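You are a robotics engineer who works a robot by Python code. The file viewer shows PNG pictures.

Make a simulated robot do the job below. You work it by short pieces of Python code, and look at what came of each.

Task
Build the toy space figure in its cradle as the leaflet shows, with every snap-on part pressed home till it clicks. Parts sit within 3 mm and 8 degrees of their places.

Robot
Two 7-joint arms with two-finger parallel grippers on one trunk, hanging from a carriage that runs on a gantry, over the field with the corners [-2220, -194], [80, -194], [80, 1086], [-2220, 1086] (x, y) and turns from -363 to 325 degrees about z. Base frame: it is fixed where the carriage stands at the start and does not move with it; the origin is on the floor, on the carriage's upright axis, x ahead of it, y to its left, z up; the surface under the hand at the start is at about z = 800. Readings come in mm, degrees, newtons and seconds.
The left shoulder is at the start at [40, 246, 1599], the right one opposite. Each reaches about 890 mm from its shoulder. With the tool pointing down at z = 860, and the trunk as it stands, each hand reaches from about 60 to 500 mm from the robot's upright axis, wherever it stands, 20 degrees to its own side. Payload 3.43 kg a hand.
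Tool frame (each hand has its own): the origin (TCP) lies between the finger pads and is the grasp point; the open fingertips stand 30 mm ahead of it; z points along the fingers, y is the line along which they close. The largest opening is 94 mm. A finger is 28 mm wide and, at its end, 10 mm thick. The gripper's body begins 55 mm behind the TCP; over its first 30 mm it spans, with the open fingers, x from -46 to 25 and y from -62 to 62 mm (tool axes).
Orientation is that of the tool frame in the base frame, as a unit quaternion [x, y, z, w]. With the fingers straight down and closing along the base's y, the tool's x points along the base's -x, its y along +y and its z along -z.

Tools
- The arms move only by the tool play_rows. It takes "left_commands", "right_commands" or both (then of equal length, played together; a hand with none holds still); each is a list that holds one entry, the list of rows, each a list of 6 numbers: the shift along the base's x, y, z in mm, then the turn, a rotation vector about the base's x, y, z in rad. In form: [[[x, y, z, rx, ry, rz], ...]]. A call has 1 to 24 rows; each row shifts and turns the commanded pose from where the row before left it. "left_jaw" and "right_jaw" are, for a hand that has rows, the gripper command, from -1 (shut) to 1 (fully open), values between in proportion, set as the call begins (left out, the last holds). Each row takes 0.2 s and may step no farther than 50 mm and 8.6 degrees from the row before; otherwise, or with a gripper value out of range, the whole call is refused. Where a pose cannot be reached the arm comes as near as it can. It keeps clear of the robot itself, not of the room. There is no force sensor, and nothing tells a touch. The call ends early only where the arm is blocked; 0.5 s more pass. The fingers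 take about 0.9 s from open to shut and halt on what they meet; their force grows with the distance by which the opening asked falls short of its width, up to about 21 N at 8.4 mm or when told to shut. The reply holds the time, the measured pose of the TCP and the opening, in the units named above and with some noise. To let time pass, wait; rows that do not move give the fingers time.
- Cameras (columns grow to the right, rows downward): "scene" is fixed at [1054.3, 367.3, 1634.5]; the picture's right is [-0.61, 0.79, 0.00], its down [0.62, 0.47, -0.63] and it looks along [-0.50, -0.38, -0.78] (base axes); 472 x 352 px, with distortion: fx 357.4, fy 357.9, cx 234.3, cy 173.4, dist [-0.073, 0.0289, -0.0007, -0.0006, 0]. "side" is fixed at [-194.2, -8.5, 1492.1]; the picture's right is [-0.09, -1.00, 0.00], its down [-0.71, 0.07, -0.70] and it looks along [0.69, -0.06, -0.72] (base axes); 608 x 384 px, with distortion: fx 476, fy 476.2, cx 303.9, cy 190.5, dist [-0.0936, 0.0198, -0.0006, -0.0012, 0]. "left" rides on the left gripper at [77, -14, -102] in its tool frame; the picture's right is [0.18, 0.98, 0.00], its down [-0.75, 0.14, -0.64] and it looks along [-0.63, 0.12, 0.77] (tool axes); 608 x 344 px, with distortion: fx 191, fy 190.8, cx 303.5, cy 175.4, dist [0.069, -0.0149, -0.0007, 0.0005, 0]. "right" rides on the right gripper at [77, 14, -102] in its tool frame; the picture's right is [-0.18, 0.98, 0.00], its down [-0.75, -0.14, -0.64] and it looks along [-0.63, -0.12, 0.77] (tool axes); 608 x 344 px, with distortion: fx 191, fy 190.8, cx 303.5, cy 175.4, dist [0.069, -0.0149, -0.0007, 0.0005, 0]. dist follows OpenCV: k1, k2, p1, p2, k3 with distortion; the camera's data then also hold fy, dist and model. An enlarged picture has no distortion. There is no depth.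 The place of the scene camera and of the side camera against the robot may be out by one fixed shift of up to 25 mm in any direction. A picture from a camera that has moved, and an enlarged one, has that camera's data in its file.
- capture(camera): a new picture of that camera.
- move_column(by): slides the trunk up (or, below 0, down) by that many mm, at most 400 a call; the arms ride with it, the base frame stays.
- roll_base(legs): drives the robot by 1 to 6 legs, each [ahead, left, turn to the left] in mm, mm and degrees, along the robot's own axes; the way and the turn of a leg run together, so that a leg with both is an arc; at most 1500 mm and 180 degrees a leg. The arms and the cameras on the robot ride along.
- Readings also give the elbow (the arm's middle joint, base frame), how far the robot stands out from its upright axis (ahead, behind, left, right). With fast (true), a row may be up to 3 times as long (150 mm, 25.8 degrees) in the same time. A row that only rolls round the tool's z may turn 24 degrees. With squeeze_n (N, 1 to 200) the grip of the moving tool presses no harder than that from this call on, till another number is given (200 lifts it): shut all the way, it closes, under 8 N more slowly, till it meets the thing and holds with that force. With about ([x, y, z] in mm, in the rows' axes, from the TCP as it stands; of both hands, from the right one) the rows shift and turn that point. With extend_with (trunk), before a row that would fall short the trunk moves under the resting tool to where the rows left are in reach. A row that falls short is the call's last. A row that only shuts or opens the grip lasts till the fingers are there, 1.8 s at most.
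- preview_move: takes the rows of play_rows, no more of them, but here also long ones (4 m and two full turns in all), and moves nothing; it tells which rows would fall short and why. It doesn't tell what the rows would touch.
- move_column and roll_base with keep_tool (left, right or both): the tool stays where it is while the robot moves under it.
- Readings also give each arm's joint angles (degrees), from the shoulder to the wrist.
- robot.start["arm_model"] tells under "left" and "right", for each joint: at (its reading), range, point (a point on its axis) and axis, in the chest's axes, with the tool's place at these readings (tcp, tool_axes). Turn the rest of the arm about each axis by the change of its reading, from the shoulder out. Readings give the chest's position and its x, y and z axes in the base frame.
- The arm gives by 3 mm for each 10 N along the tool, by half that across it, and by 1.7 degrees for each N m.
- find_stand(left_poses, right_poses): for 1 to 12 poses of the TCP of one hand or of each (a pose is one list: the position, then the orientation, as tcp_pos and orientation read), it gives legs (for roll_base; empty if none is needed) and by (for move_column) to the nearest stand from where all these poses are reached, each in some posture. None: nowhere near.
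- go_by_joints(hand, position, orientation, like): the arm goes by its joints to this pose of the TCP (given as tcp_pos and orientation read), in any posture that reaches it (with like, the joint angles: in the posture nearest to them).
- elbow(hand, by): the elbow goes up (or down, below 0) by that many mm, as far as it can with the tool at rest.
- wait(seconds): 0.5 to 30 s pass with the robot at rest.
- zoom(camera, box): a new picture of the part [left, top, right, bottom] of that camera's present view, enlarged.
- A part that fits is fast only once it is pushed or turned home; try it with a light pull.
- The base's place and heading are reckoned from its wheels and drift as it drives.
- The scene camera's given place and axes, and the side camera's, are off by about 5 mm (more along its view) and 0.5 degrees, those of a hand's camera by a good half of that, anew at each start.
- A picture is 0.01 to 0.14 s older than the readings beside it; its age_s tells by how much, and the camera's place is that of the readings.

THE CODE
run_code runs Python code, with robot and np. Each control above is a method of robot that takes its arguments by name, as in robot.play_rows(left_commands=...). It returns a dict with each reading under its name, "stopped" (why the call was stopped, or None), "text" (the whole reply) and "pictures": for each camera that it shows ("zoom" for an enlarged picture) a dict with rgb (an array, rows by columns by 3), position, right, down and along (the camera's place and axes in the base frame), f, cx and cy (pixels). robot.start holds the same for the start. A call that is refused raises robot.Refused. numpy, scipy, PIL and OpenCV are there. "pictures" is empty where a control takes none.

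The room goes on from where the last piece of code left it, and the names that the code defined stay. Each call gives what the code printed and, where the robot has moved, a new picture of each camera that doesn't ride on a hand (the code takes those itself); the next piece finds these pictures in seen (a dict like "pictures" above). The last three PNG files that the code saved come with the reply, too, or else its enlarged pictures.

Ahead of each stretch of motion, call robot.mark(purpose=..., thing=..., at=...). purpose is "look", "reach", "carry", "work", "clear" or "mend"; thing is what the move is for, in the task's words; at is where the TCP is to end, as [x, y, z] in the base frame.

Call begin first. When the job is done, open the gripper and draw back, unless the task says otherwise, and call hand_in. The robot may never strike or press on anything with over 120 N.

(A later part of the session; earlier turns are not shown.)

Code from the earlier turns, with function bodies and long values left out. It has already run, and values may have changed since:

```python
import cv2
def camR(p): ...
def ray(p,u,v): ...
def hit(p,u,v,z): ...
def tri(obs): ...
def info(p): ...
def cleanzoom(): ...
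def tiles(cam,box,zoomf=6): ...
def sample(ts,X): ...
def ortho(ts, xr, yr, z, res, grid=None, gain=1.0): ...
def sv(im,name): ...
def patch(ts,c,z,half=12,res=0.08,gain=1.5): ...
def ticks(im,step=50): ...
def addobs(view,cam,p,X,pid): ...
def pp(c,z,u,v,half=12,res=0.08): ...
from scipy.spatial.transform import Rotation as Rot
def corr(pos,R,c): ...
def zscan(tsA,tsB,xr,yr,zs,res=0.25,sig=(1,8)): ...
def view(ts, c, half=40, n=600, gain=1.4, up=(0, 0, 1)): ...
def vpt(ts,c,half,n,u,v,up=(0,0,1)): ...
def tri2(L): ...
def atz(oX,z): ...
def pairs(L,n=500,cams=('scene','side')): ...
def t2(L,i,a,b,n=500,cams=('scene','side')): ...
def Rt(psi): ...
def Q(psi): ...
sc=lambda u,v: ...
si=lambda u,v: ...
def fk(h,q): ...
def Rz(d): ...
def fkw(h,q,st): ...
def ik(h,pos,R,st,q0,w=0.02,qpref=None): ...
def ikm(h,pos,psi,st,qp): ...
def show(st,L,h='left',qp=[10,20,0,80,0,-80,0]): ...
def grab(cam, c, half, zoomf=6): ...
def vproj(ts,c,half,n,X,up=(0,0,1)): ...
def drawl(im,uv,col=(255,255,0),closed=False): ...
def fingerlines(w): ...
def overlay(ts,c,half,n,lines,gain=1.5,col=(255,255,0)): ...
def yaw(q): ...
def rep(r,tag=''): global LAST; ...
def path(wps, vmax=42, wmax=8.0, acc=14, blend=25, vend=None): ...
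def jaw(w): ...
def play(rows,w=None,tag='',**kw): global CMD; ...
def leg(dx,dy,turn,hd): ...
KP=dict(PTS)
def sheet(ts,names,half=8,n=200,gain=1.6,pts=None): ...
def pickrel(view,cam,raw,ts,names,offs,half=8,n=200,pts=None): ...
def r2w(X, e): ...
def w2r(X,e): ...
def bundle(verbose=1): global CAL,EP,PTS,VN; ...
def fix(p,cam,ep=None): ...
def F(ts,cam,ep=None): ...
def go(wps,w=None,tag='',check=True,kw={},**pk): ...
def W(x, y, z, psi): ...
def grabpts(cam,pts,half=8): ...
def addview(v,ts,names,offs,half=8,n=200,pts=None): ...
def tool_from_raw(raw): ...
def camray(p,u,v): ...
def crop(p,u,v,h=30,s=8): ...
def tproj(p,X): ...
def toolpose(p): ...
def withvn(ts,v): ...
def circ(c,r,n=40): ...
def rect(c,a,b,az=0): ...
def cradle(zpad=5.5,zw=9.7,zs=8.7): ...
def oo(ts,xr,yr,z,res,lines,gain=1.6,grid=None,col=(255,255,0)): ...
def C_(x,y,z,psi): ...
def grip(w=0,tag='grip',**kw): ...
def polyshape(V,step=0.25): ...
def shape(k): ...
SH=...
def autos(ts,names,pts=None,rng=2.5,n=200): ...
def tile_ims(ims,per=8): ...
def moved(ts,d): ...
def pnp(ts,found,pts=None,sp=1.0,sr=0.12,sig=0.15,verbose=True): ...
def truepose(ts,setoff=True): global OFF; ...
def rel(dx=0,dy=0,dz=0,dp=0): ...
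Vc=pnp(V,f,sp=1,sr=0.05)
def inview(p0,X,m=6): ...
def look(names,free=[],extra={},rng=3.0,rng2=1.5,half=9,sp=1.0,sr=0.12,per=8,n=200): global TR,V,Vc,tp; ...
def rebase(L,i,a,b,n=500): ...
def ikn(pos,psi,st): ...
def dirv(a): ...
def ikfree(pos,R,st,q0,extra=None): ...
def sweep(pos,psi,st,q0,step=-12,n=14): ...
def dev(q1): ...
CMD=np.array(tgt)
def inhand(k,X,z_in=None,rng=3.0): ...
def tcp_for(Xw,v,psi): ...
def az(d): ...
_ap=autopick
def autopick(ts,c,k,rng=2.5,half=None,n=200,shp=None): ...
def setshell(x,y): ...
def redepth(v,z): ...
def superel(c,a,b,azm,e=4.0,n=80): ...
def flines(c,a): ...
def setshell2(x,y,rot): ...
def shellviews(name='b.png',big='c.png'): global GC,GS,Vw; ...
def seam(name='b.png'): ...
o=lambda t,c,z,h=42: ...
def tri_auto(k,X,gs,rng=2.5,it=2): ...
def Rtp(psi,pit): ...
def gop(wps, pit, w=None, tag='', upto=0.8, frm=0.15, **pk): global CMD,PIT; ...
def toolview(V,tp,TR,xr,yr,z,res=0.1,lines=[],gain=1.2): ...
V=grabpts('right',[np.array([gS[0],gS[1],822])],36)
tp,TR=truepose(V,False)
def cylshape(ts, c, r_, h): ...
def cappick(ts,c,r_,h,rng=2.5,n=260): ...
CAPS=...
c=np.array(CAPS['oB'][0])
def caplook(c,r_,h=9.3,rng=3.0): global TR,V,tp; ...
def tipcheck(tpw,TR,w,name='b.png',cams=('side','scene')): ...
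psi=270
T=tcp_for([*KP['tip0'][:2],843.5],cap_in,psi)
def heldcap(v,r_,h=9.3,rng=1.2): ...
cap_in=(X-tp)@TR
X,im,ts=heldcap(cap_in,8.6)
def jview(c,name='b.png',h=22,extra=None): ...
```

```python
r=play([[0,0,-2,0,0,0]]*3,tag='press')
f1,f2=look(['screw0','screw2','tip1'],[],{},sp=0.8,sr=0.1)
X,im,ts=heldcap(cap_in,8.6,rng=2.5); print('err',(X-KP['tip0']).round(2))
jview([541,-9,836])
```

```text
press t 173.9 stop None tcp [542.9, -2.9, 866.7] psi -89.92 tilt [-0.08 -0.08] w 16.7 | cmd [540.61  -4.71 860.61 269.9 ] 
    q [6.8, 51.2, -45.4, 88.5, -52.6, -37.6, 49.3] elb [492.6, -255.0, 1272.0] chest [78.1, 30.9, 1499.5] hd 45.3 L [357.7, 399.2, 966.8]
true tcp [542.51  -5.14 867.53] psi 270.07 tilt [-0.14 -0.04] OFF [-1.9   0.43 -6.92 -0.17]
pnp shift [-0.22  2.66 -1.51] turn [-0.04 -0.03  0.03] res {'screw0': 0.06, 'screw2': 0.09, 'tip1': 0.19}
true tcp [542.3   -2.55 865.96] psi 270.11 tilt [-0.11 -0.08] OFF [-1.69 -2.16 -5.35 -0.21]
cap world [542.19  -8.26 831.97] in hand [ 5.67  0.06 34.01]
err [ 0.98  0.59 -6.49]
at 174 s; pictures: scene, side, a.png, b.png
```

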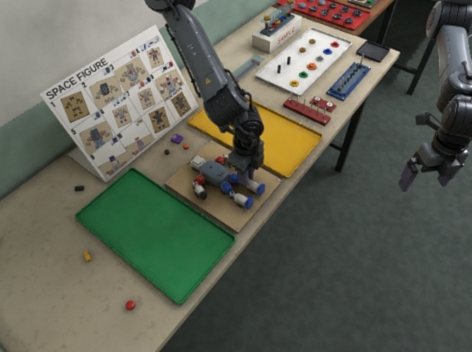

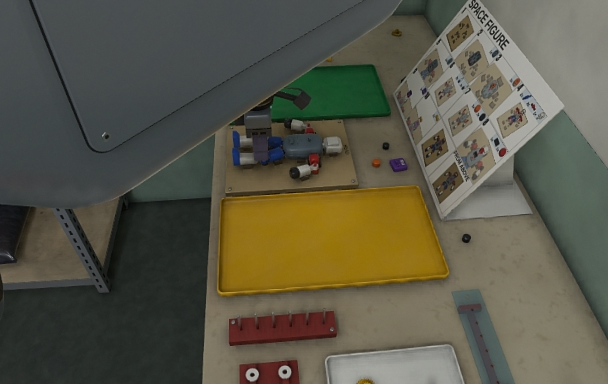

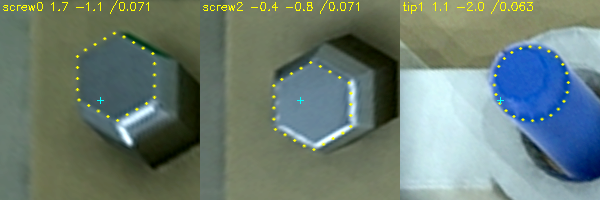

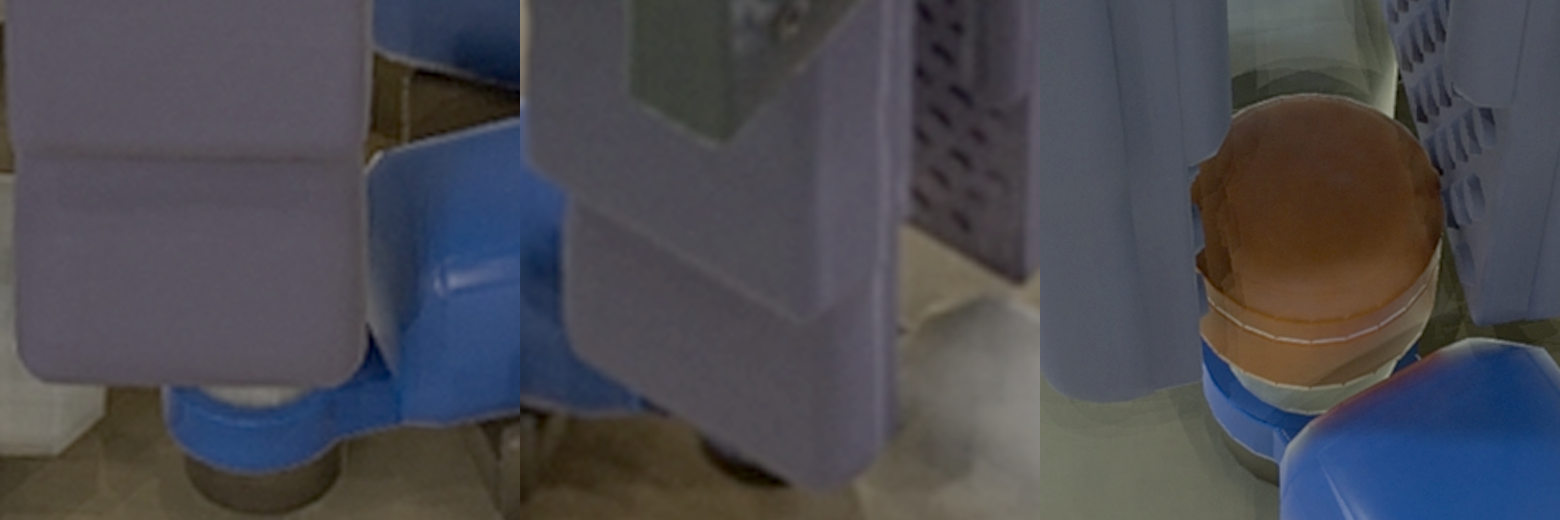

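```python
r=play([[0,0,3,0,0,0],[0,0,3,0,0,0],[0,0,1.4,0,0,0],[0,0,1.0,0,0,0]],tag='pull')
f1,f2=look(['screw0','screw2','tip1'],[],{},sp=0.8,sr=0.1)
X,im,ts=heldcap(cap_in,8.6,rng=2.5); print('err',(X-KP['tip0']).round(2))
jview([541,-9,836])
```

```text
pull t 175.0 stop None tcp [540.8, -3.9, 870.4] psi -90.00 tilt [0. 0.] w 16.7 | cmd [540.61  -4.71 869.01 269.9 ] 
    q [6.7, 51.4, -45.2, 89.1, -52.9, -37.7, 49.7] elb [491.3, -258.1, 1276.9] chest [77.8, 31.0, 1499.3] hd 45.3 L [357.2, 399.5, 967.3]
true tcp [542.05  -2.79 868.8 ] psi 270.04 tilt [-0.08 -0.06] OFF [-1.44 -1.92  0.21 -0.14]
pnp shift [-0.31  0.48 -0.62] turn [ 0.1  -0.03  0.01] res {'screw0': 0.19, 'screw2': 0.09, 'tip1': 0.28}
true tcp [541.79  -2.12 868.33] psi 270.06 tilt [-0.05  0.04] OFF [-1.18 -2.59  0.68 -0.16]
cap world [541.7   -7.73 834.32] in hand [ 5.64  0.06 34.01]
err [ 0.49  1.12 -4.14]
at 175 s; pictures: scene, side, a.png, b.png
```

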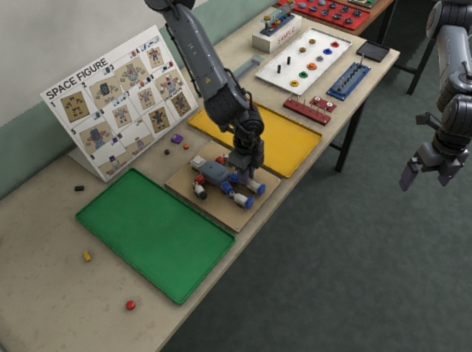

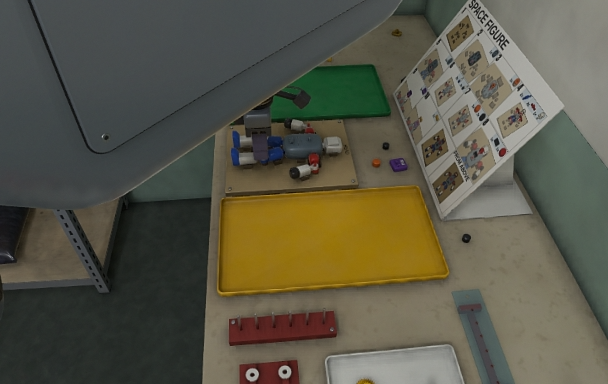

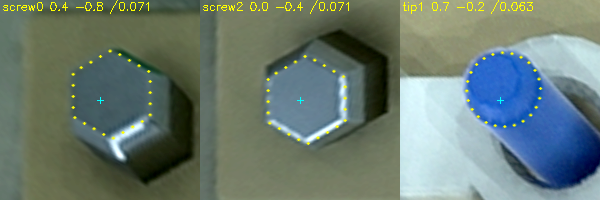

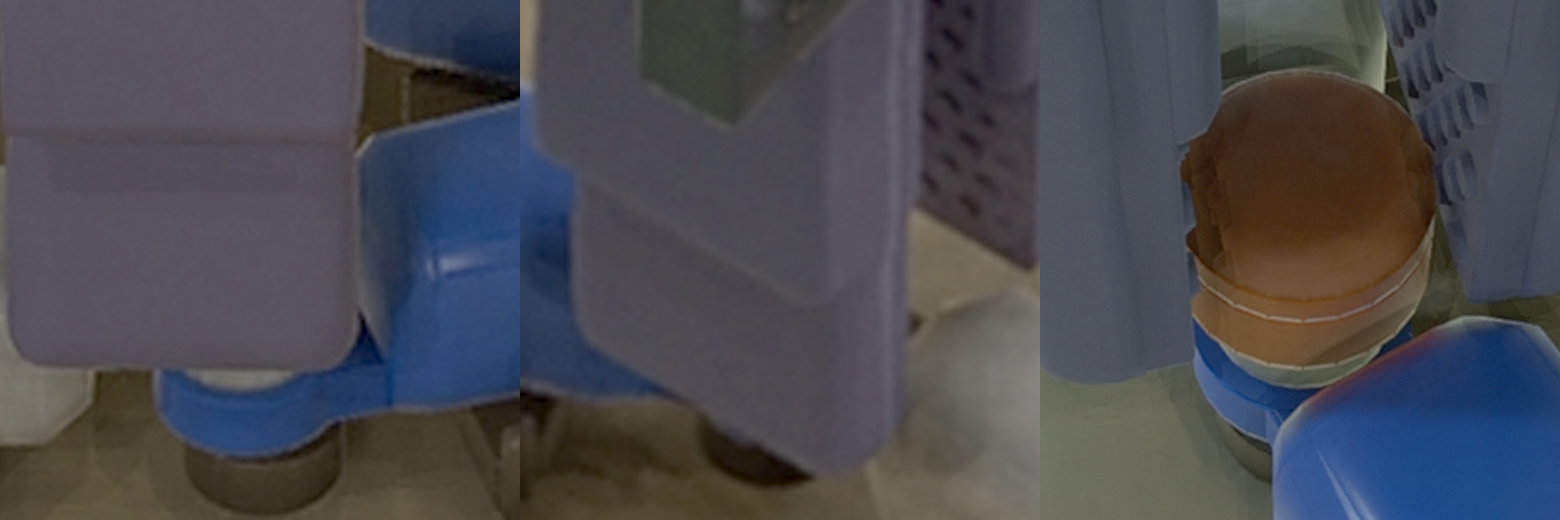

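```python
r=play([[-0.2,-0.6,-1.2,0,0,0],[0,-0.4,-1.2,0,0,0]],tag='set down')
robot.mark(purpose="clear",thing="orange cap",at=[541,-4,895])
r=grip(28,'open')
c=np.array(CAPS['oA'][0]); g=c-5.5*dirv(270)
OFF=np.array([-0.8,-1.6,0.0,-0.1])
robot.mark(purpose="reach",thing="second orange cap",at=[float(g[0]),float(g[1]),835])
r=go([rel(0,0,28),C_(g[0],g[1],893,270),C_(g[0],g[1],850,270)],tag='to oA',blend=16)
X,v,im=caplook(c,8.6)
GS=grab('side',[570,-60,835],85); GC=grab('scene',[570,-60,835],85); ims=[cv2.resize(im,(200,200))]
for k in ['tip1','tip2','tip3']:
    KP[k],e=tri_auto('tip',KP[k],(GS,GC),1.5); print(k,KP[k],e); ims+=[autopick(g,KP[k],k,0.3)[2] for g in (GS,GC)]
sv(tile_ims(ims,9),'a.png')
sv(np.hstack([view(g,[565,-15,832],45,700,1.5) for g in (GS,GC)]),'b.png')
```

```text
set down t 175.5 stop None tcp [541.6, -4.0, 866.6] psi -90.00 tilt [-0.08  0.08] w 16.7 | cmd [540.41  -5.71 866.61 269.9 ] 
    q [6.5, 51.4, -45.3, 88.8, -52.4, -37.5, 49.3] elb [493.0, -257.6, 1277.0] chest [77.8, 31.0, 1499.4] hd 45.3 L [357.1, 399.5, 967.2]
open t 176.3 stop None tcp [541.6, -4.1, 866.6] psi -90.00 tilt [-0.08  0.08] w 27.7 | cmd [540.41  -5.71 866.61 269.9 ] 
    q [6.5, 51.4, -45.3, 88.8, -52.5, -37.5, 49.3] elb [493.0, -257.6, 1277.0] chest [77.8, 31.0, 1499.4] hd 45.3 L [357.1, 399.5, 967.1]
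to oA t 178.9 stop None tcp [528.7, -244.7, 850.3] psi -90.00 tilt [-0.08  0.08] w 27.7 | cmd [ 528.  -244.   850.   269.9] 
    q [-20.8, 72.9, -47.6, 89.4, -20.8, -15.4, 38.8] elb [487.4, -356.9, 1379.0] chest [77.8, 31.0, 1499.4] hd 45.3 L [357.1, 399.5, 967.0]
true tcp [ 528.29 -245.58  848.58] psi 270.12 tilt [-0.14  0.01] OFF [-0.29  1.58  1.42 -0.22]
zt 849.53 seen at [-0.24 -1.66  0.  ] in hand [ 3.99 -0.38 48.72]
tip1 [598.24  -8.9  838.82] [0.07, 0.07]
tip2 [ 504.63 -112.56  838.79] [0.05, 0.05]
tip3 [ 634.31 -112.14  838.99] [0.04, 0.04]
at 179 s; pictures: scene, side, a.png, b.png
```

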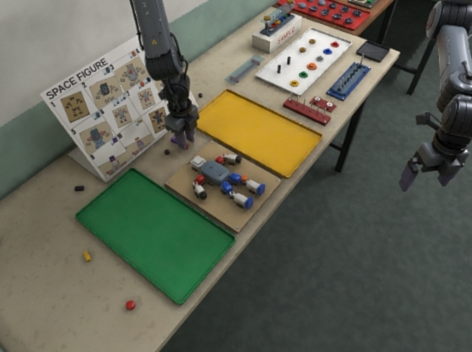

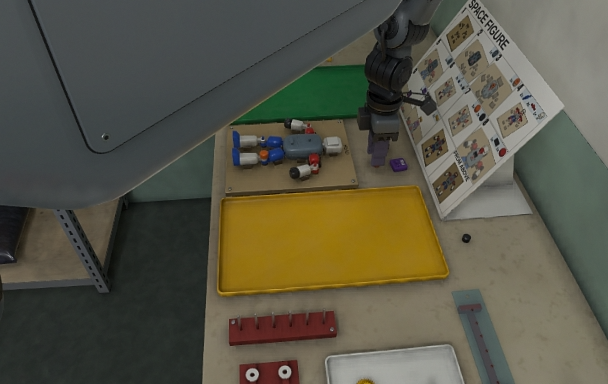

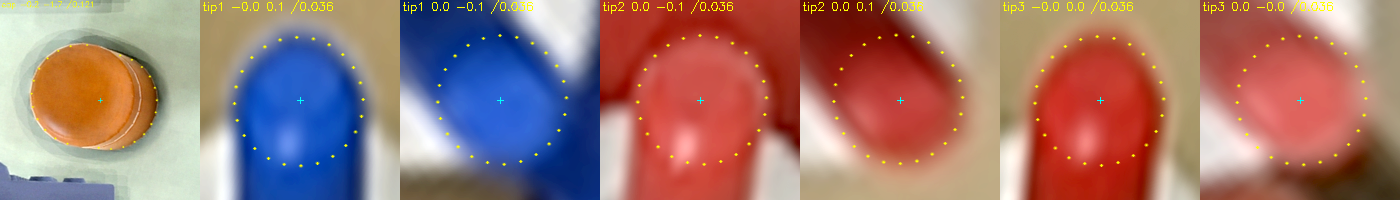

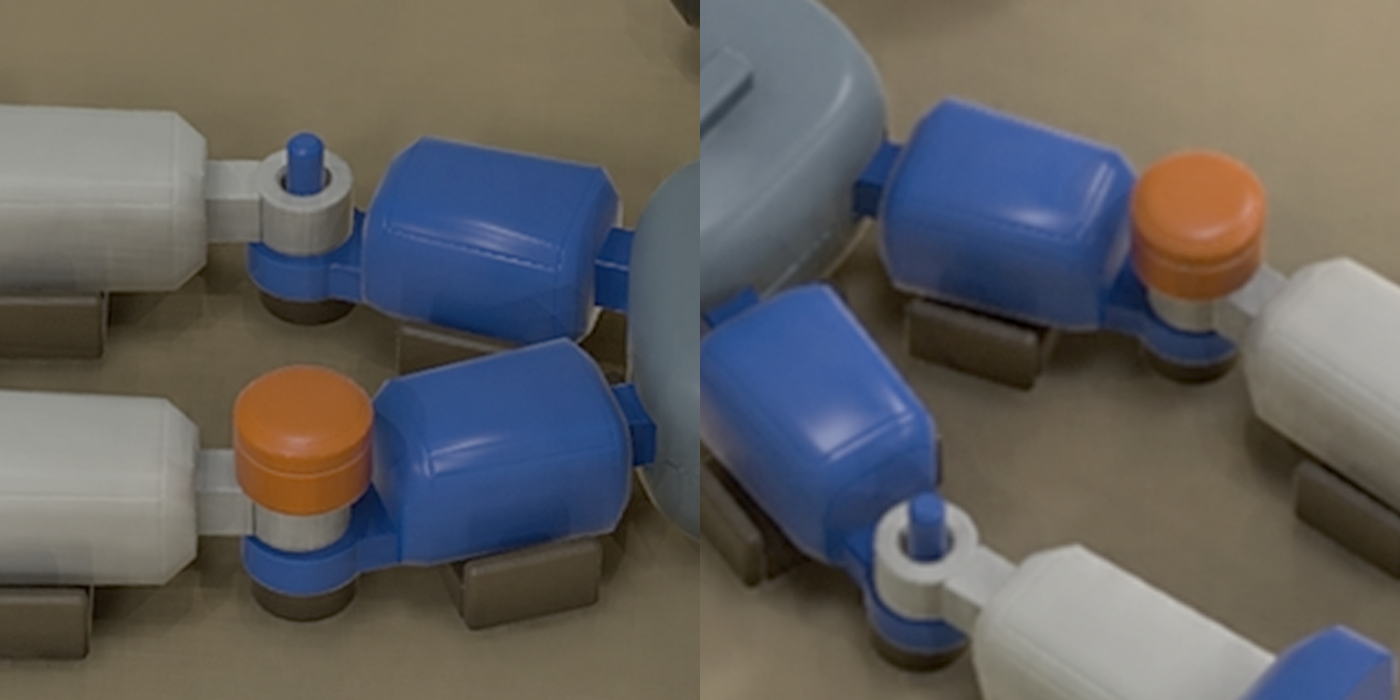

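```python
def tri_cap(c,r_,gs,h=9.3):
    X=np.array(c,float)
    for _ in range(2): X,e=tri2([(g[0]['position'],cappick(g,X,r_,h,2.0)[0]) for g in gs])
    return X,e
KP['cap0'],e=tri_cap([541.4,-8.5,833],8.6,(GS,GC)); print('cap0 base',KP['cap0'],e)
r=go([rel(0.2,1.2,-14.7)],tag='down',acc=5,vmax=10,vend=3)
r=grip(0)
X,cap_in,im=caplook(c,8.6); sv(im,'b.png')
assert 15<LAST['right_width']<18 and 33<cap_in[2]<36
psi=270; T=tcp_for([*KP['tip1'][:2],842.5],cap_in,psi); print(T)
OFF=np.array([-0.7,-1.8,0.2,-0.1])
robot.mark(purpose="carry",thing="second orange cap",at=[float(T[0]),float(T[1]),867])
r=go([rel(0,0,60),C_(T[0],T[1],895,psi),C_(*T,psi)],tag='carry',blend=16)
f1,f2=look(['screw0','screw2'],[],{},sp=0.8,sr=0.08)
X,im,ts=heldcap(cap_in,8.6); print('err',(X-KP['tip1']).round(2)); sv(im,'c.png')
```

```text
cap0 base [540.97  -9.6  832.77] [0.08, 0.08]
down t 180.3 stop None tcp [529.3, -242.6, 835.4] psi -90.00 tilt [-0.08 -0.08] w 27.7 | cmd [ 528.2 -242.8  835.3  269.9] 
    q [-19.4, 70.2, -47.8, 86.3, -21.4, -15.3, 37.0] elb [485.5, -352.3, 1363.7] chest [77.7, 31.0, 1499.4] hd 45.3 L [357.1, 399.5, 967.0]
grip t 181.1 stop None tcp [529.3, -242.6, 835.4] psi -90.00 tilt [-0.08 -0.08] w 17.0 | cmd [ 528.2 -242.8  835.3  269.9] 
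    q [-19.4, 70.2, -47.8, 86.4, -21.4, -15.3, 37.0] elb [485.5, -352.3, 1363.7] chest [77.8, 31.0, 1499.4] hd 45.3 L [357.1, 399.5, 967.1]
true tcp [ 528.85 -242.46  835.34] psi 269.96 tilt [-0.05  0.04] OFF [-0.65 -0.34 -0.04 -0.06]
zt 835.25 seen at [-0.12 -0.72  0.  ] in hand [ 6.18  0.13 34.44]
[598.37131285  -2.71758607 876.94167784]
carry t 183.8 stop None tcp [598.6, -3.6, 875.6] psi -90.00 tilt [-0.08  0.08] w 17.0 | cmd [597.67  -4.52 877.14 269.9 ] 
    q [11.0, 51.2, -42.3, 81.6, -56.6, -33.6, 45.1] elb [501.8, -245.0, 1279.1] chest [77.7, 31.1, 1499.4] hd 45.3 L [357.1, 399.6, 967.1]
true tcp [598.93  -4.01 878.33] psi 270.09 tilt [ 0.06 -0.05] OFF [-1.26 -0.51 -1.19 -0.19]
pnp shift [-0.39  3.1  -2.44] turn [ 0.01 -0.18  0.51] res {'screw0': 0.28, 'screw2': 0.25}
true tcp [ 5.9817e+02 -7.4000e-01  8.7595e+02] psi 270.60 tilt [ 0.24 -0.05] OFF [-0.5  -3.77  1.19 -0.7 ]
cap world [598.25  -6.96 841.51] in hand [ 6.18  0.13 34.44]
err [0.01 1.94 2.69]
at 184 s; pictures: scene, side, b.png, a.png, c.png
```

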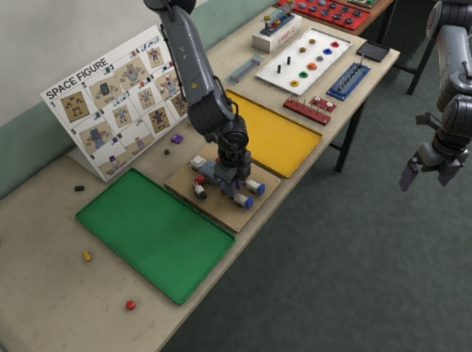

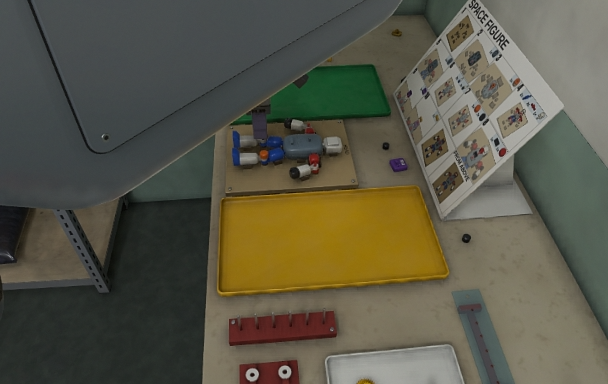

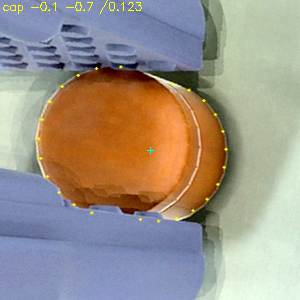

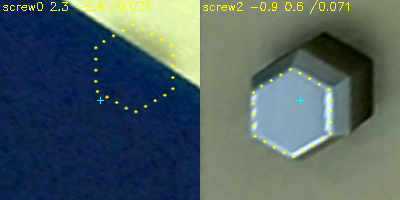

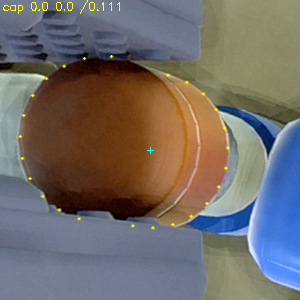

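```python
_ap2=autopick
def autopick(ts,c,k,rng=2.5,half=None,n=200,shp=None):
    s=SH[k.rstrip('0123456789')]
    if s[0]=='y' and shp is None: return _ap(ts,np.asarray(c,float),k,rng,half,n,cylshape(ts,np.asarray(c,float),s[1],s[2]))
    return _ap2(ts,c,k,rng,half,n,shp)
SH['cap']=('y',8.6,9.3); SH['kcap']=('y',7.3,9.3)
f1,f2=look(['cap0','screw2'],[],{},sp=1.0,sr=0.06,half=16,n=260)
X,im,ts=heldcap(cap_in,8.6); print('err',(X-KP['tip1']).round(2))
P=KP['tip1']
sv(oo(ts,[582,614],[-28,4],832.7,0.05,[circ([*P[:2],824.7],7.9),circ([*P[:2],832.7],2.35),circ([*P[:2],832.7],6.45)],1.4),'b.png')
```

```text
true tcp [598.93  -4.01 878.33] psi 270.09 tilt [ 0.06 -0.05] OFF [-1.26 -0.51 -1.19 -0.19]
pnp shift [ 0.26 -0.12 -0.65] turn [-0.   -0.01 -0.03] res {'cap0': 0.1, 'screw2': 0.1}
true tcp [599.25  -4.14 877.68] psi 270.06 tilt [ 0.07 -0.06] OFF [-1.58 -0.38 -0.54 -0.16]
cap world [599.19 -10.36 843.25] in hand [ 6.18  0.11 34.44]
err [ 0.95 -1.46  4.43]
at 184 s; pictures: a.png, b.png
```

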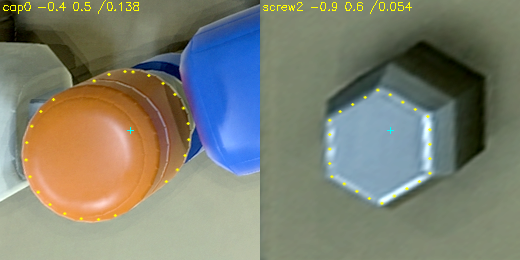

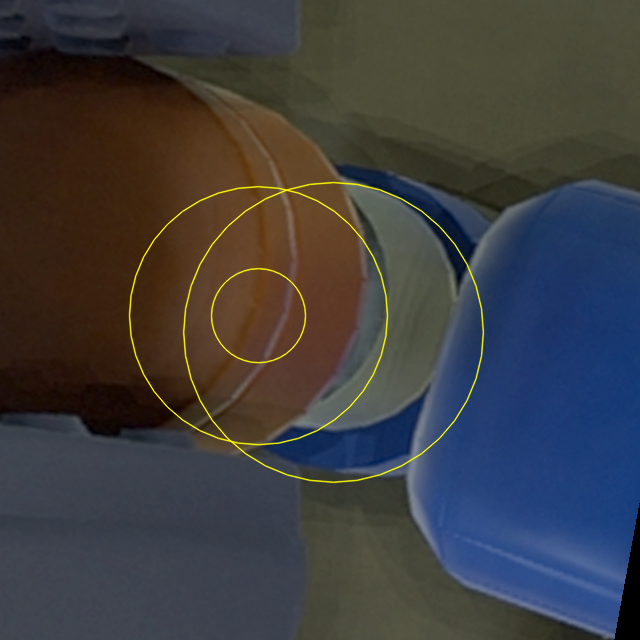

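```python
r=go([rel(-0.2,0.6,-2.0)],tag='align',acc=3)
f1,f2=look(['cap0','screw2'],[],{},sp=1.2,sr=0.06,half=16,n=260)
X,im,ts=heldcap(cap_in,8.6); print('err',(X-KP['tip1']).round(2))
LN=[circ([*P[:2],824.7],7.9),circ([*P[:2],832.7],6.45),circ(X,8.6)]
FL=[l@TR.T+tp for l in fingerlines(18)]
sv(np.hstack([oo(ts,[582,614],[-28,4],832.7,0.05,LN,1.4)[:640,:640],overlay(grab('side',[598,-5,836],24),[598,-5,836],24,640,LN+FL,1.6)]),'b.png')
```

```text
align t 184.3 stop None tcp [597.8, -4.7, 875.9] psi -90.00 tilt [-0.08 -0.08] w 17.0 | cmd [597.47  -3.92 875.14 269.9 ] 
    q [11.0, 51.1, -42.3, 81.3, -56.4, -33.6, 44.9] elb [501.8, -245.0, 1279.1] chest [77.7, 31.1, 1499.4] hd 45.3 L [357.0, 399.5, 967.0]
true tcp [597.9   -5.68 875.98] psi 270.11 tilt [-0.01 -0.09] OFF [-0.43  1.76 -0.84 -0.21]
pnp shift [1.35 1.28 0.12] turn [ 0.01 -0.01 -0.03] res {'cap0': 0.04, 'screw2': 0.07}
true tcp [599.3   -4.39 876.11] psi 270.08 tilt [ 0.   -0.08] OFF [-1.83  0.47 -0.97 -0.18]
cap world [599.2  -10.57 841.68] in hand [ 6.14  0.11 34.44]
err [ 0.96 -1.67  2.86]
at 184 s; pictures: scene, side, a.png, b.png
```

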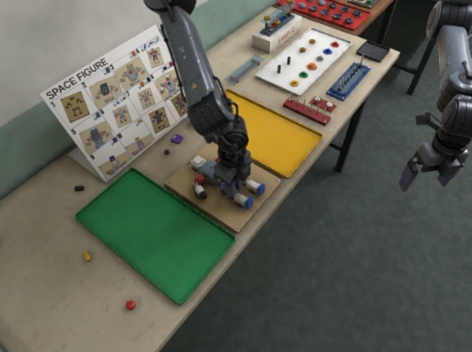

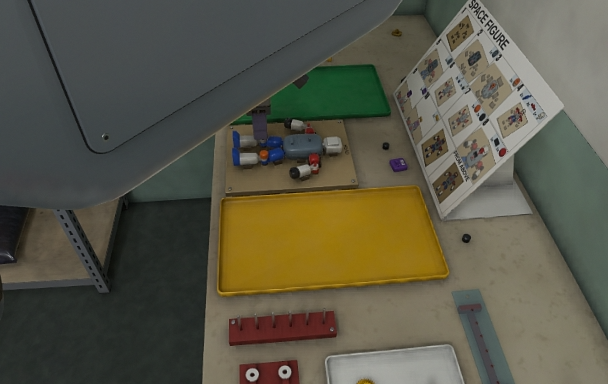

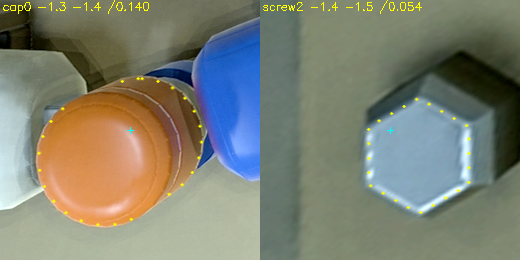

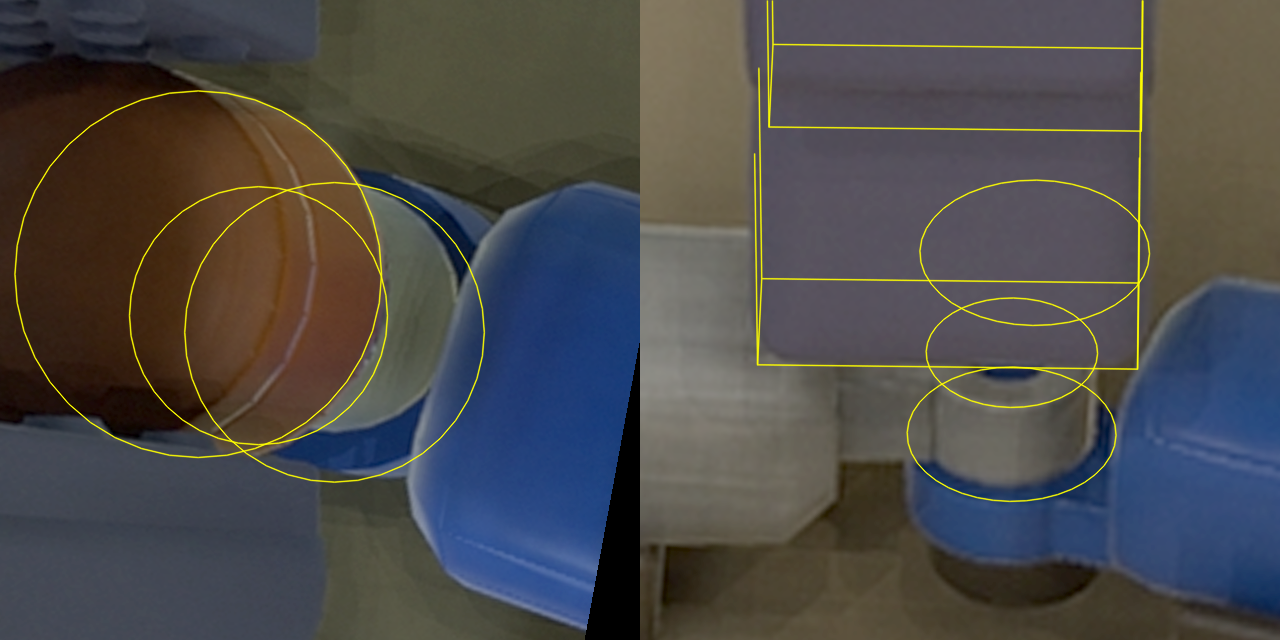

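```python
r=go([rel(0,1.2,-0.6)],tag='align',acc=3)
f1,f2=look(['cap0','screw2'],[],{},sp=1.2,sr=0.06,half=16,n=260)
X,im,ts=heldcap(cap_in,8.6); print('err',(X-KP['tip1']).round(2))
```

```text
align t 184.7 stop None tcp [598.9, -2.7, 875.0] psi -90.00 tilt [-0.08 -0.08] w 17.0 | cmd [597.47  -2.72 874.54 269.9 ] 
    q [11.2, 50.8, -42.4, 80.9, -56.3, -33.7, 44.7] elb [504.7, -241.6, 1278.6] chest [77.7, 31.1, 1499.4] hd 45.3 L [357.1, 399.6, 967.1]
true tcp [598.75  -2.11 874.79] psi 270.12 tilt [-0.08 -0.06] OFF [-1.28 -0.61 -0.25 -0.22]
pnp shift [ 0.4  -0.39 -0.2 ] turn [ 0.   -0.   -0.03] res {'cap0': 0.11, 'screw2': 0.11}
true tcp [599.21  -2.5  874.6 ] psi 270.09 tilt [-0.07 -0.05] OFF [-1.74 -0.22 -0.05 -0.19]
cap world [599.08  -8.76 840.16] in hand [ 6.22  0.09 34.45]
err [0.84 0.14 1.34]
at 185 s; pictures: scene, side, a.png
```

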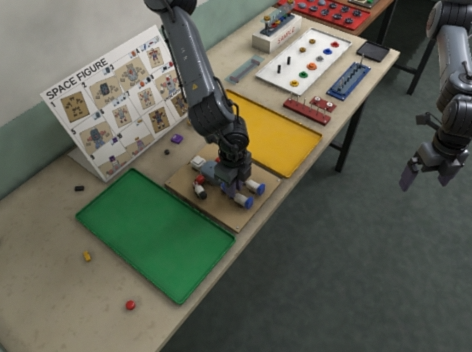

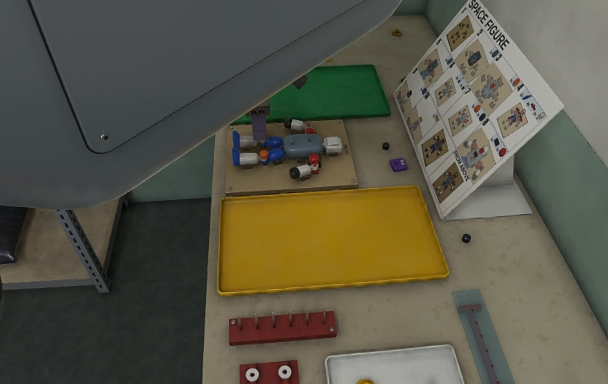

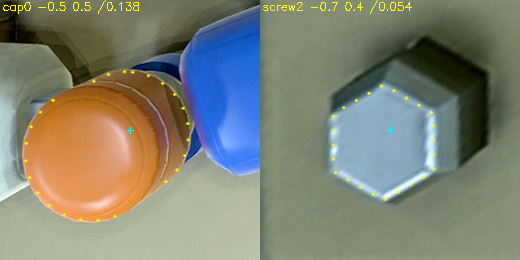

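```python
robot.mark(purpose="work",thing="second orange cap",at=[598.4,-3,867])
r=go([rel(-0.1,-0.3,-7.6)],tag='lower',acc=2,vmax=3)
assert LAST['right_tcp_pos'][2]-CMD[2]<2.2
r=play([[0,0,-2,0,0,0]]*3,tag='press')
f1,f2=look(['cap0','screw2'],[],{},sp=1.2,sr=0.06,half=16,n=260)
X,im,ts=heldcap(cap_in,8.6,rng=2.5); print('err',(X-KP['tip1']).round(2))
jview([598,-9,836])
```

```text
lower t 185.7 stop None tcp [598.4, -2.7, 866.0] psi -90.00 tilt [-0.08 -0.08] w 17.0 | cmd [597.37  -3.02 866.94 269.9 ] 
    q [11.3, 50.1, -42.8, 79.6, -55.3, -33.5, 43.6] elb [504.9, -241.4, 1274.9] chest [77.8, 31.0, 1499.4] hd 45.3 L [357.2, 399.5, 967.0]
press t 186.6 stop None tcp [599.0, -1.5, 867.4] psi -89.84 tilt [-0.08 -0.24] w 17.0 | cmd [597.37  -3.02 860.94 269.9 ] 
    q [11.6, 49.7, -42.9, 79.1, -55.5, -33.6, 43.4] elb [503.5, -239.3, 1276.3] chest [78.2, 30.7, 1499.6] hd 45.3 L [358.6, 398.6, 967.8]
true tcp [598.62  -2.25 867.04] psi 270.16 tilt [-0.01 -0.26] OFF [-1.25 -0.76 -6.1  -0.26]
pnp shift [ 1.49 -0.18  0.97] turn [ 0.02  0.   -0.04] res {'cap0': 0.14, 'screw2': 0.15}
true tcp [600.17  -2.41 868.04] psi 270.12 tilt [-0.01 -0.24] OFF [-2.8  -0.61 -7.1  -0.22]
cap world [599.98  -8.62 833.63] in hand [ 6.06  0.19 34.44]
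err [ 1.74  0.28 -5.19]
at 187 s; pictures: scene, side, a.png, b.png
```

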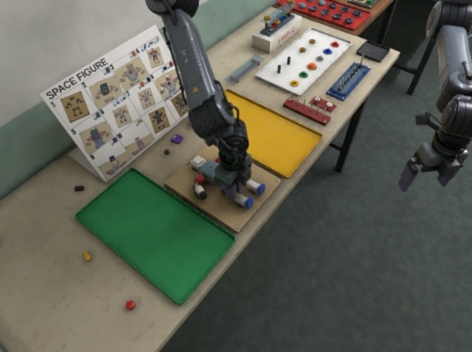

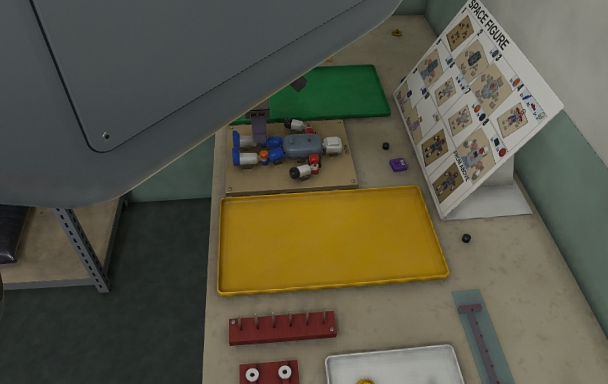

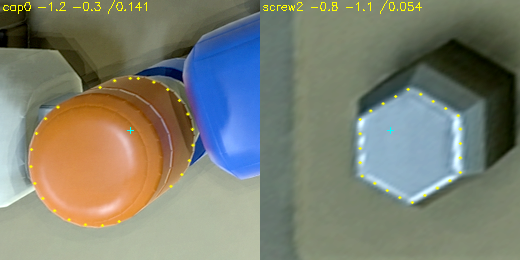

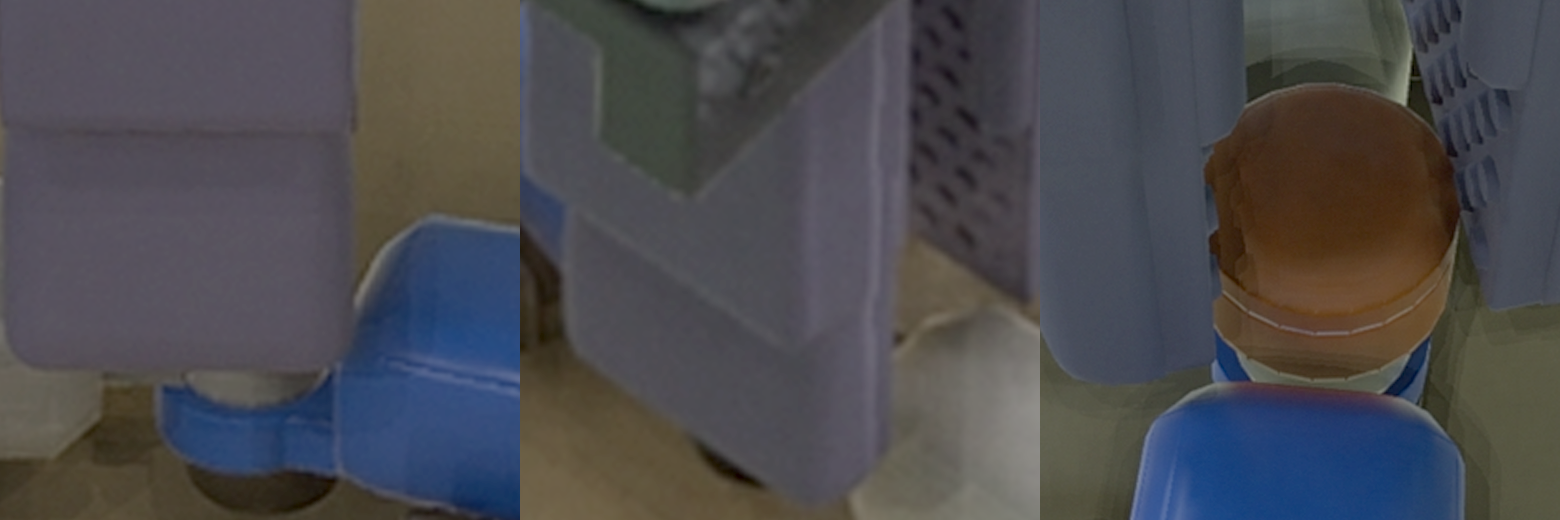

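```python
r=play([[0,-0.3,3,0,0,0],[0,-0.3,3,0,0,0],[0,0,1.4,0,0,0],[0,0,1.0,0,0,0]],tag='pull')
V=grabpts('right',[np.array([598,-9,836.])],20); ts=V; truepose(V,False)
jview([598,-9,836])
```

```text
pull t 187.5 stop None tcp [598.5, -3.3, 868.1] psi -89.92 tilt [ 0. -0.] w 17.0 | cmd [597.37  -3.62 869.34 269.9 ] 
    q [11.2, 50.2, -42.8, 79.8, -55.4, -33.5, 43.7] elb [503.3, -239.3, 1275.4] chest [78.1, 29.1, 1499.6] hd 45.3 L [356.5, 399.1, 968.9]
true tcp [598.23  -3.12 868.69] psi 270.06 tilt [-0.08  0.01] OFF [-0.86 -0.5   0.65 -0.16]
at 188 s; pictures: scene, side, b.png
```

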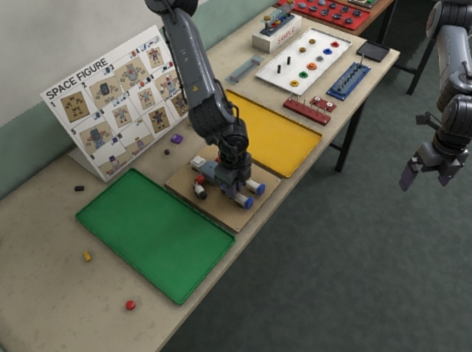

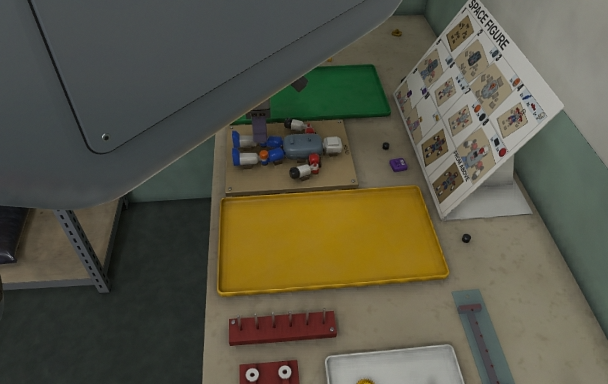

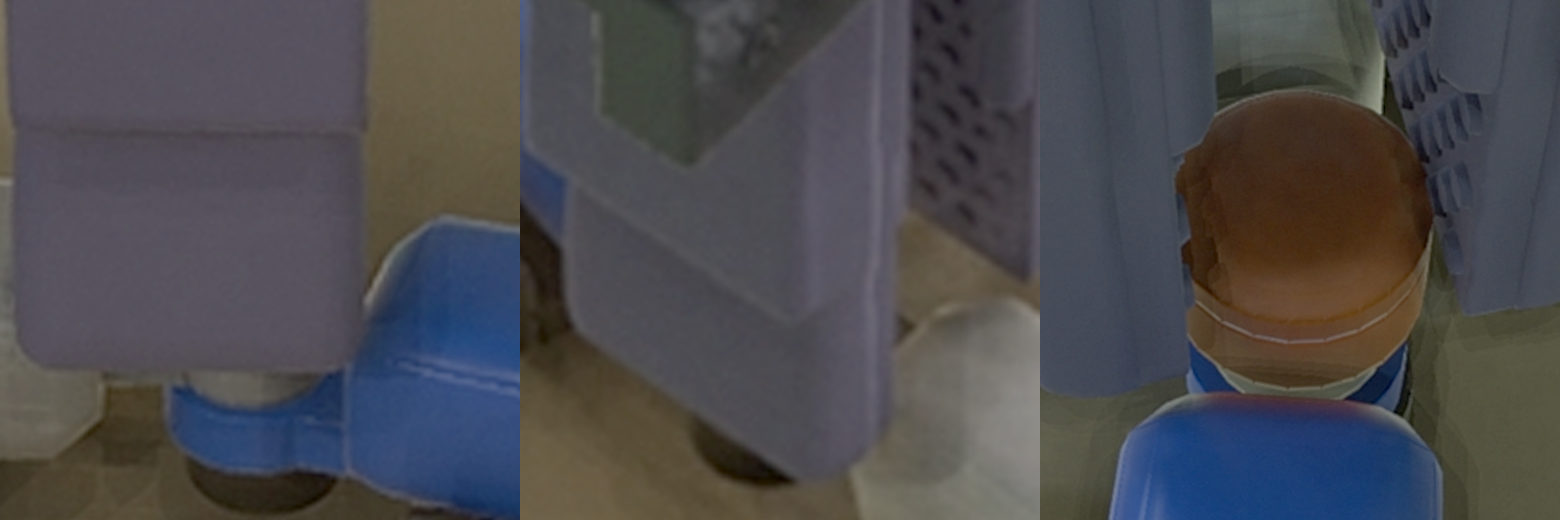

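```python
c=np.array([598.2,-9,836.])
def tri_views(c,h=24):
    return [view(grab(k,c,h),c,h,440,1.6) for k in ('side','scene','right')]
A=tri_views(c)
robot.mark(purpose='work',thing='orange cap (light pull)',at=[598.2,-3.1,870])
play([[0,0,1.3,0,0,0]],tag='pull')
B=tri_views(c)
sv(np.vstack([np.hstack(A),np.hstack(B)]),'a.png')
```

```text
pull t 188.0 stop None tcp [598.6, -2.8, 870.8] psi -89.84 tilt [ 0. -0.] w 17.0 | cmd [597.37  -3.62 870.64 269.9 ] 
    q [11.1, 50.4, -42.6, 80.3, -55.6, -33.6, 44.0] elb [505.0, -241.5, 1277.6] chest [78.1, 29.1, 1499.8] hd 45.3 L [356.5, 399.1, 968.8]
at 188 s; pictures: scene, side, a.png
```

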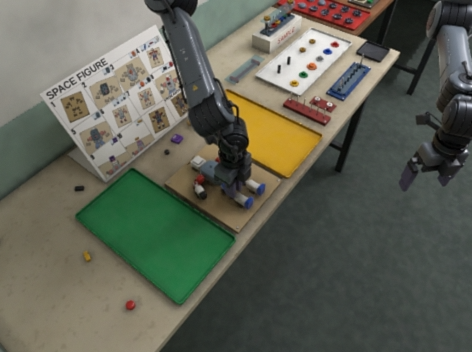

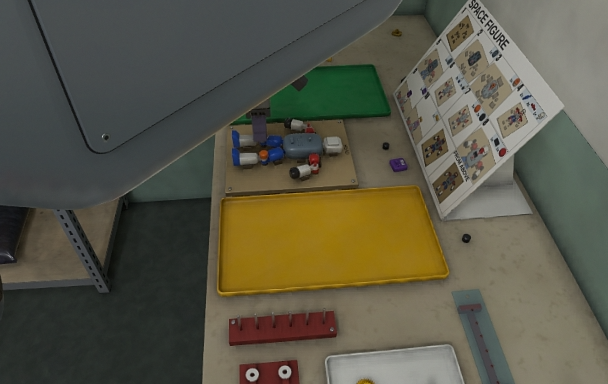

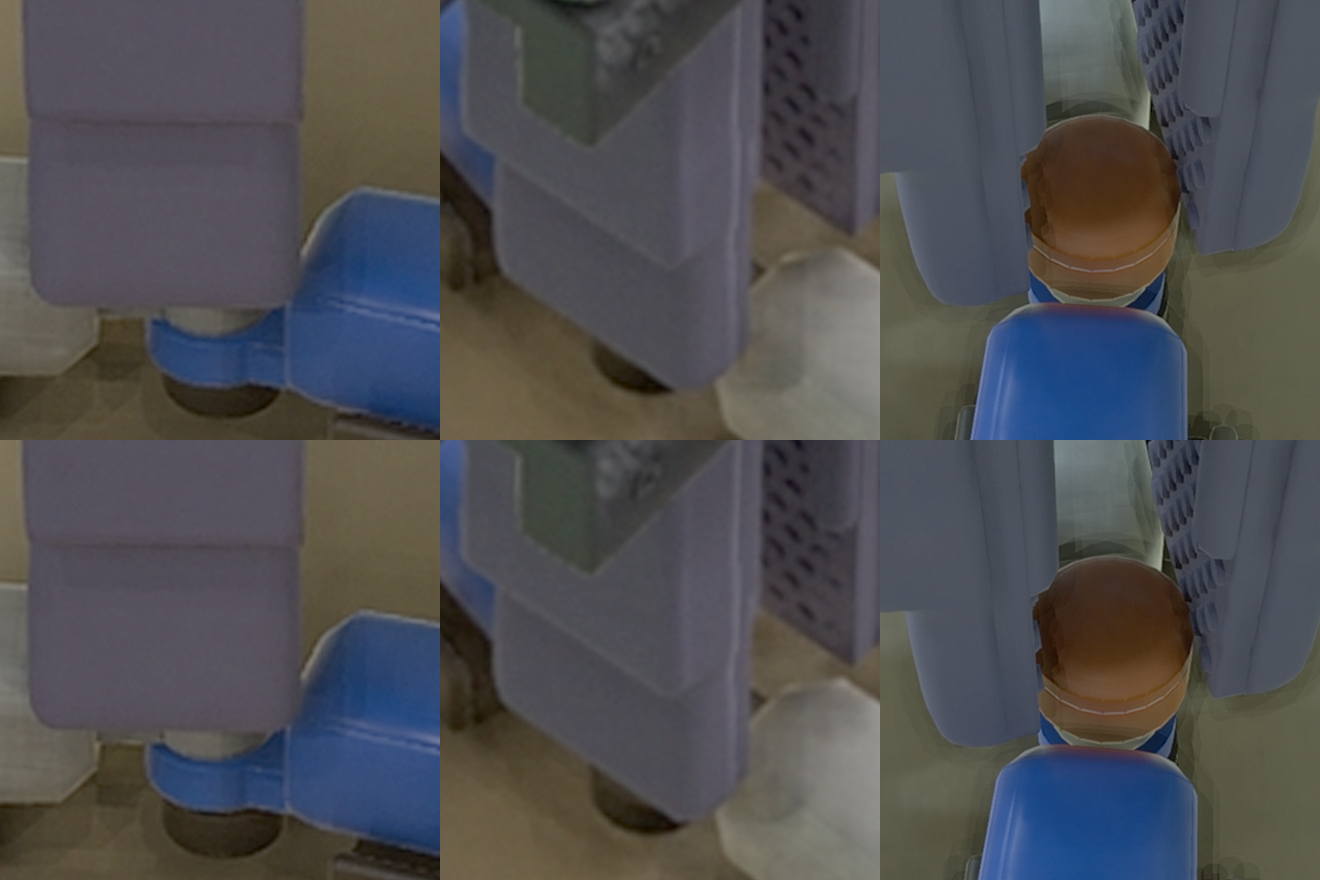

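```python
ims=[]
for c in (KP['tip3'],KP['tip2']):
    c=np.array(c)-[0,0,5]
    ims.append(np.hstack([view(grab(k,c,45),c,45,600,1.6) for k in ('side','scene')]))
sv(np.vstack(ims),'a.png')
```

```text
at 188 s; pictures: a.png
```

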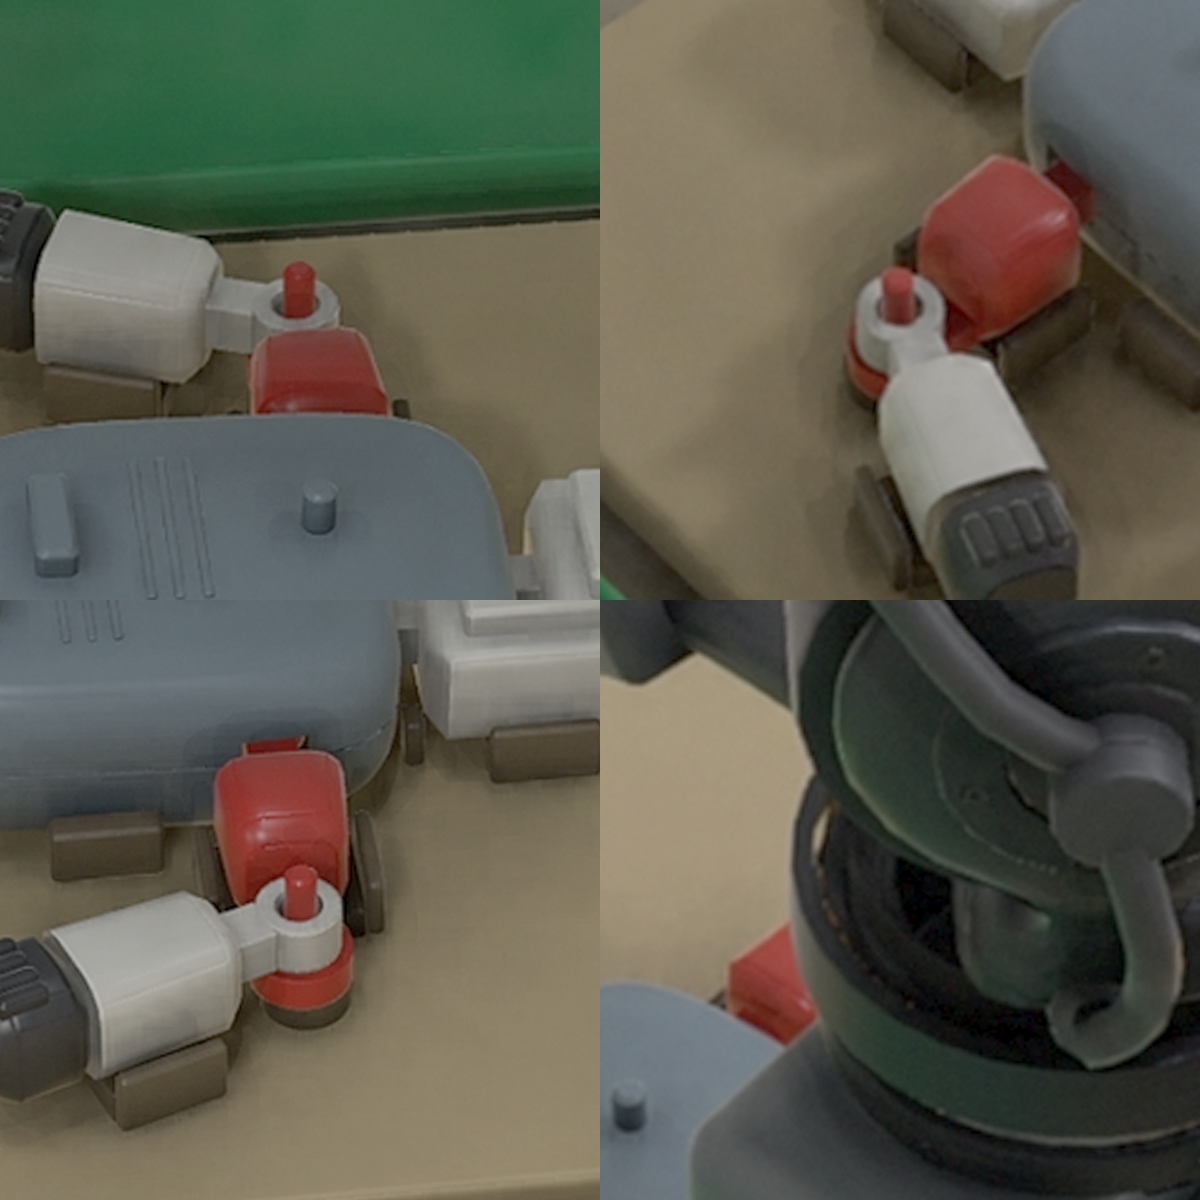

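```python
tp0=np.array([598.2,-3.1,870.]); R0=Rt(270)
cam=tp0+R0@[77,14,-102]
g=grab('scene',cam+[0,20,-10],110,3)
lines=[rect(cam+[0,0,dz],50,50) for dz in (-15,25)]+[circ(cam,2)]
a=overlay(g,cam+[0,20,-10],110,700,lines,1.6)
ims=[]
for k in ('kA','kB'):
    c=np.array(CAPS[k][0] if len(CAPS[k])==2 else CAPS[k],float)[:3]
    print(k,CAPS[k])
    for cam_ in ('side','scene'):
        g=grab(cam_,c+[0,0,5],18)
        ims.append(overlay(g,c+[0,0,5],16,350,[circ(c,7.3),circ(c+[0,0,9.3],7.3)],1.8))
sv(np.hstack([a,np.vstack([np.hstack(ims[:2]),np.hstack(ims[2:])])]),'a.png')
```

```text
kA ([582.4, -280.5, 800.8], 7.3)
kB ([310.6, -376.25, 800.8], 7.3)
at 188 s; pictures: a.png
```

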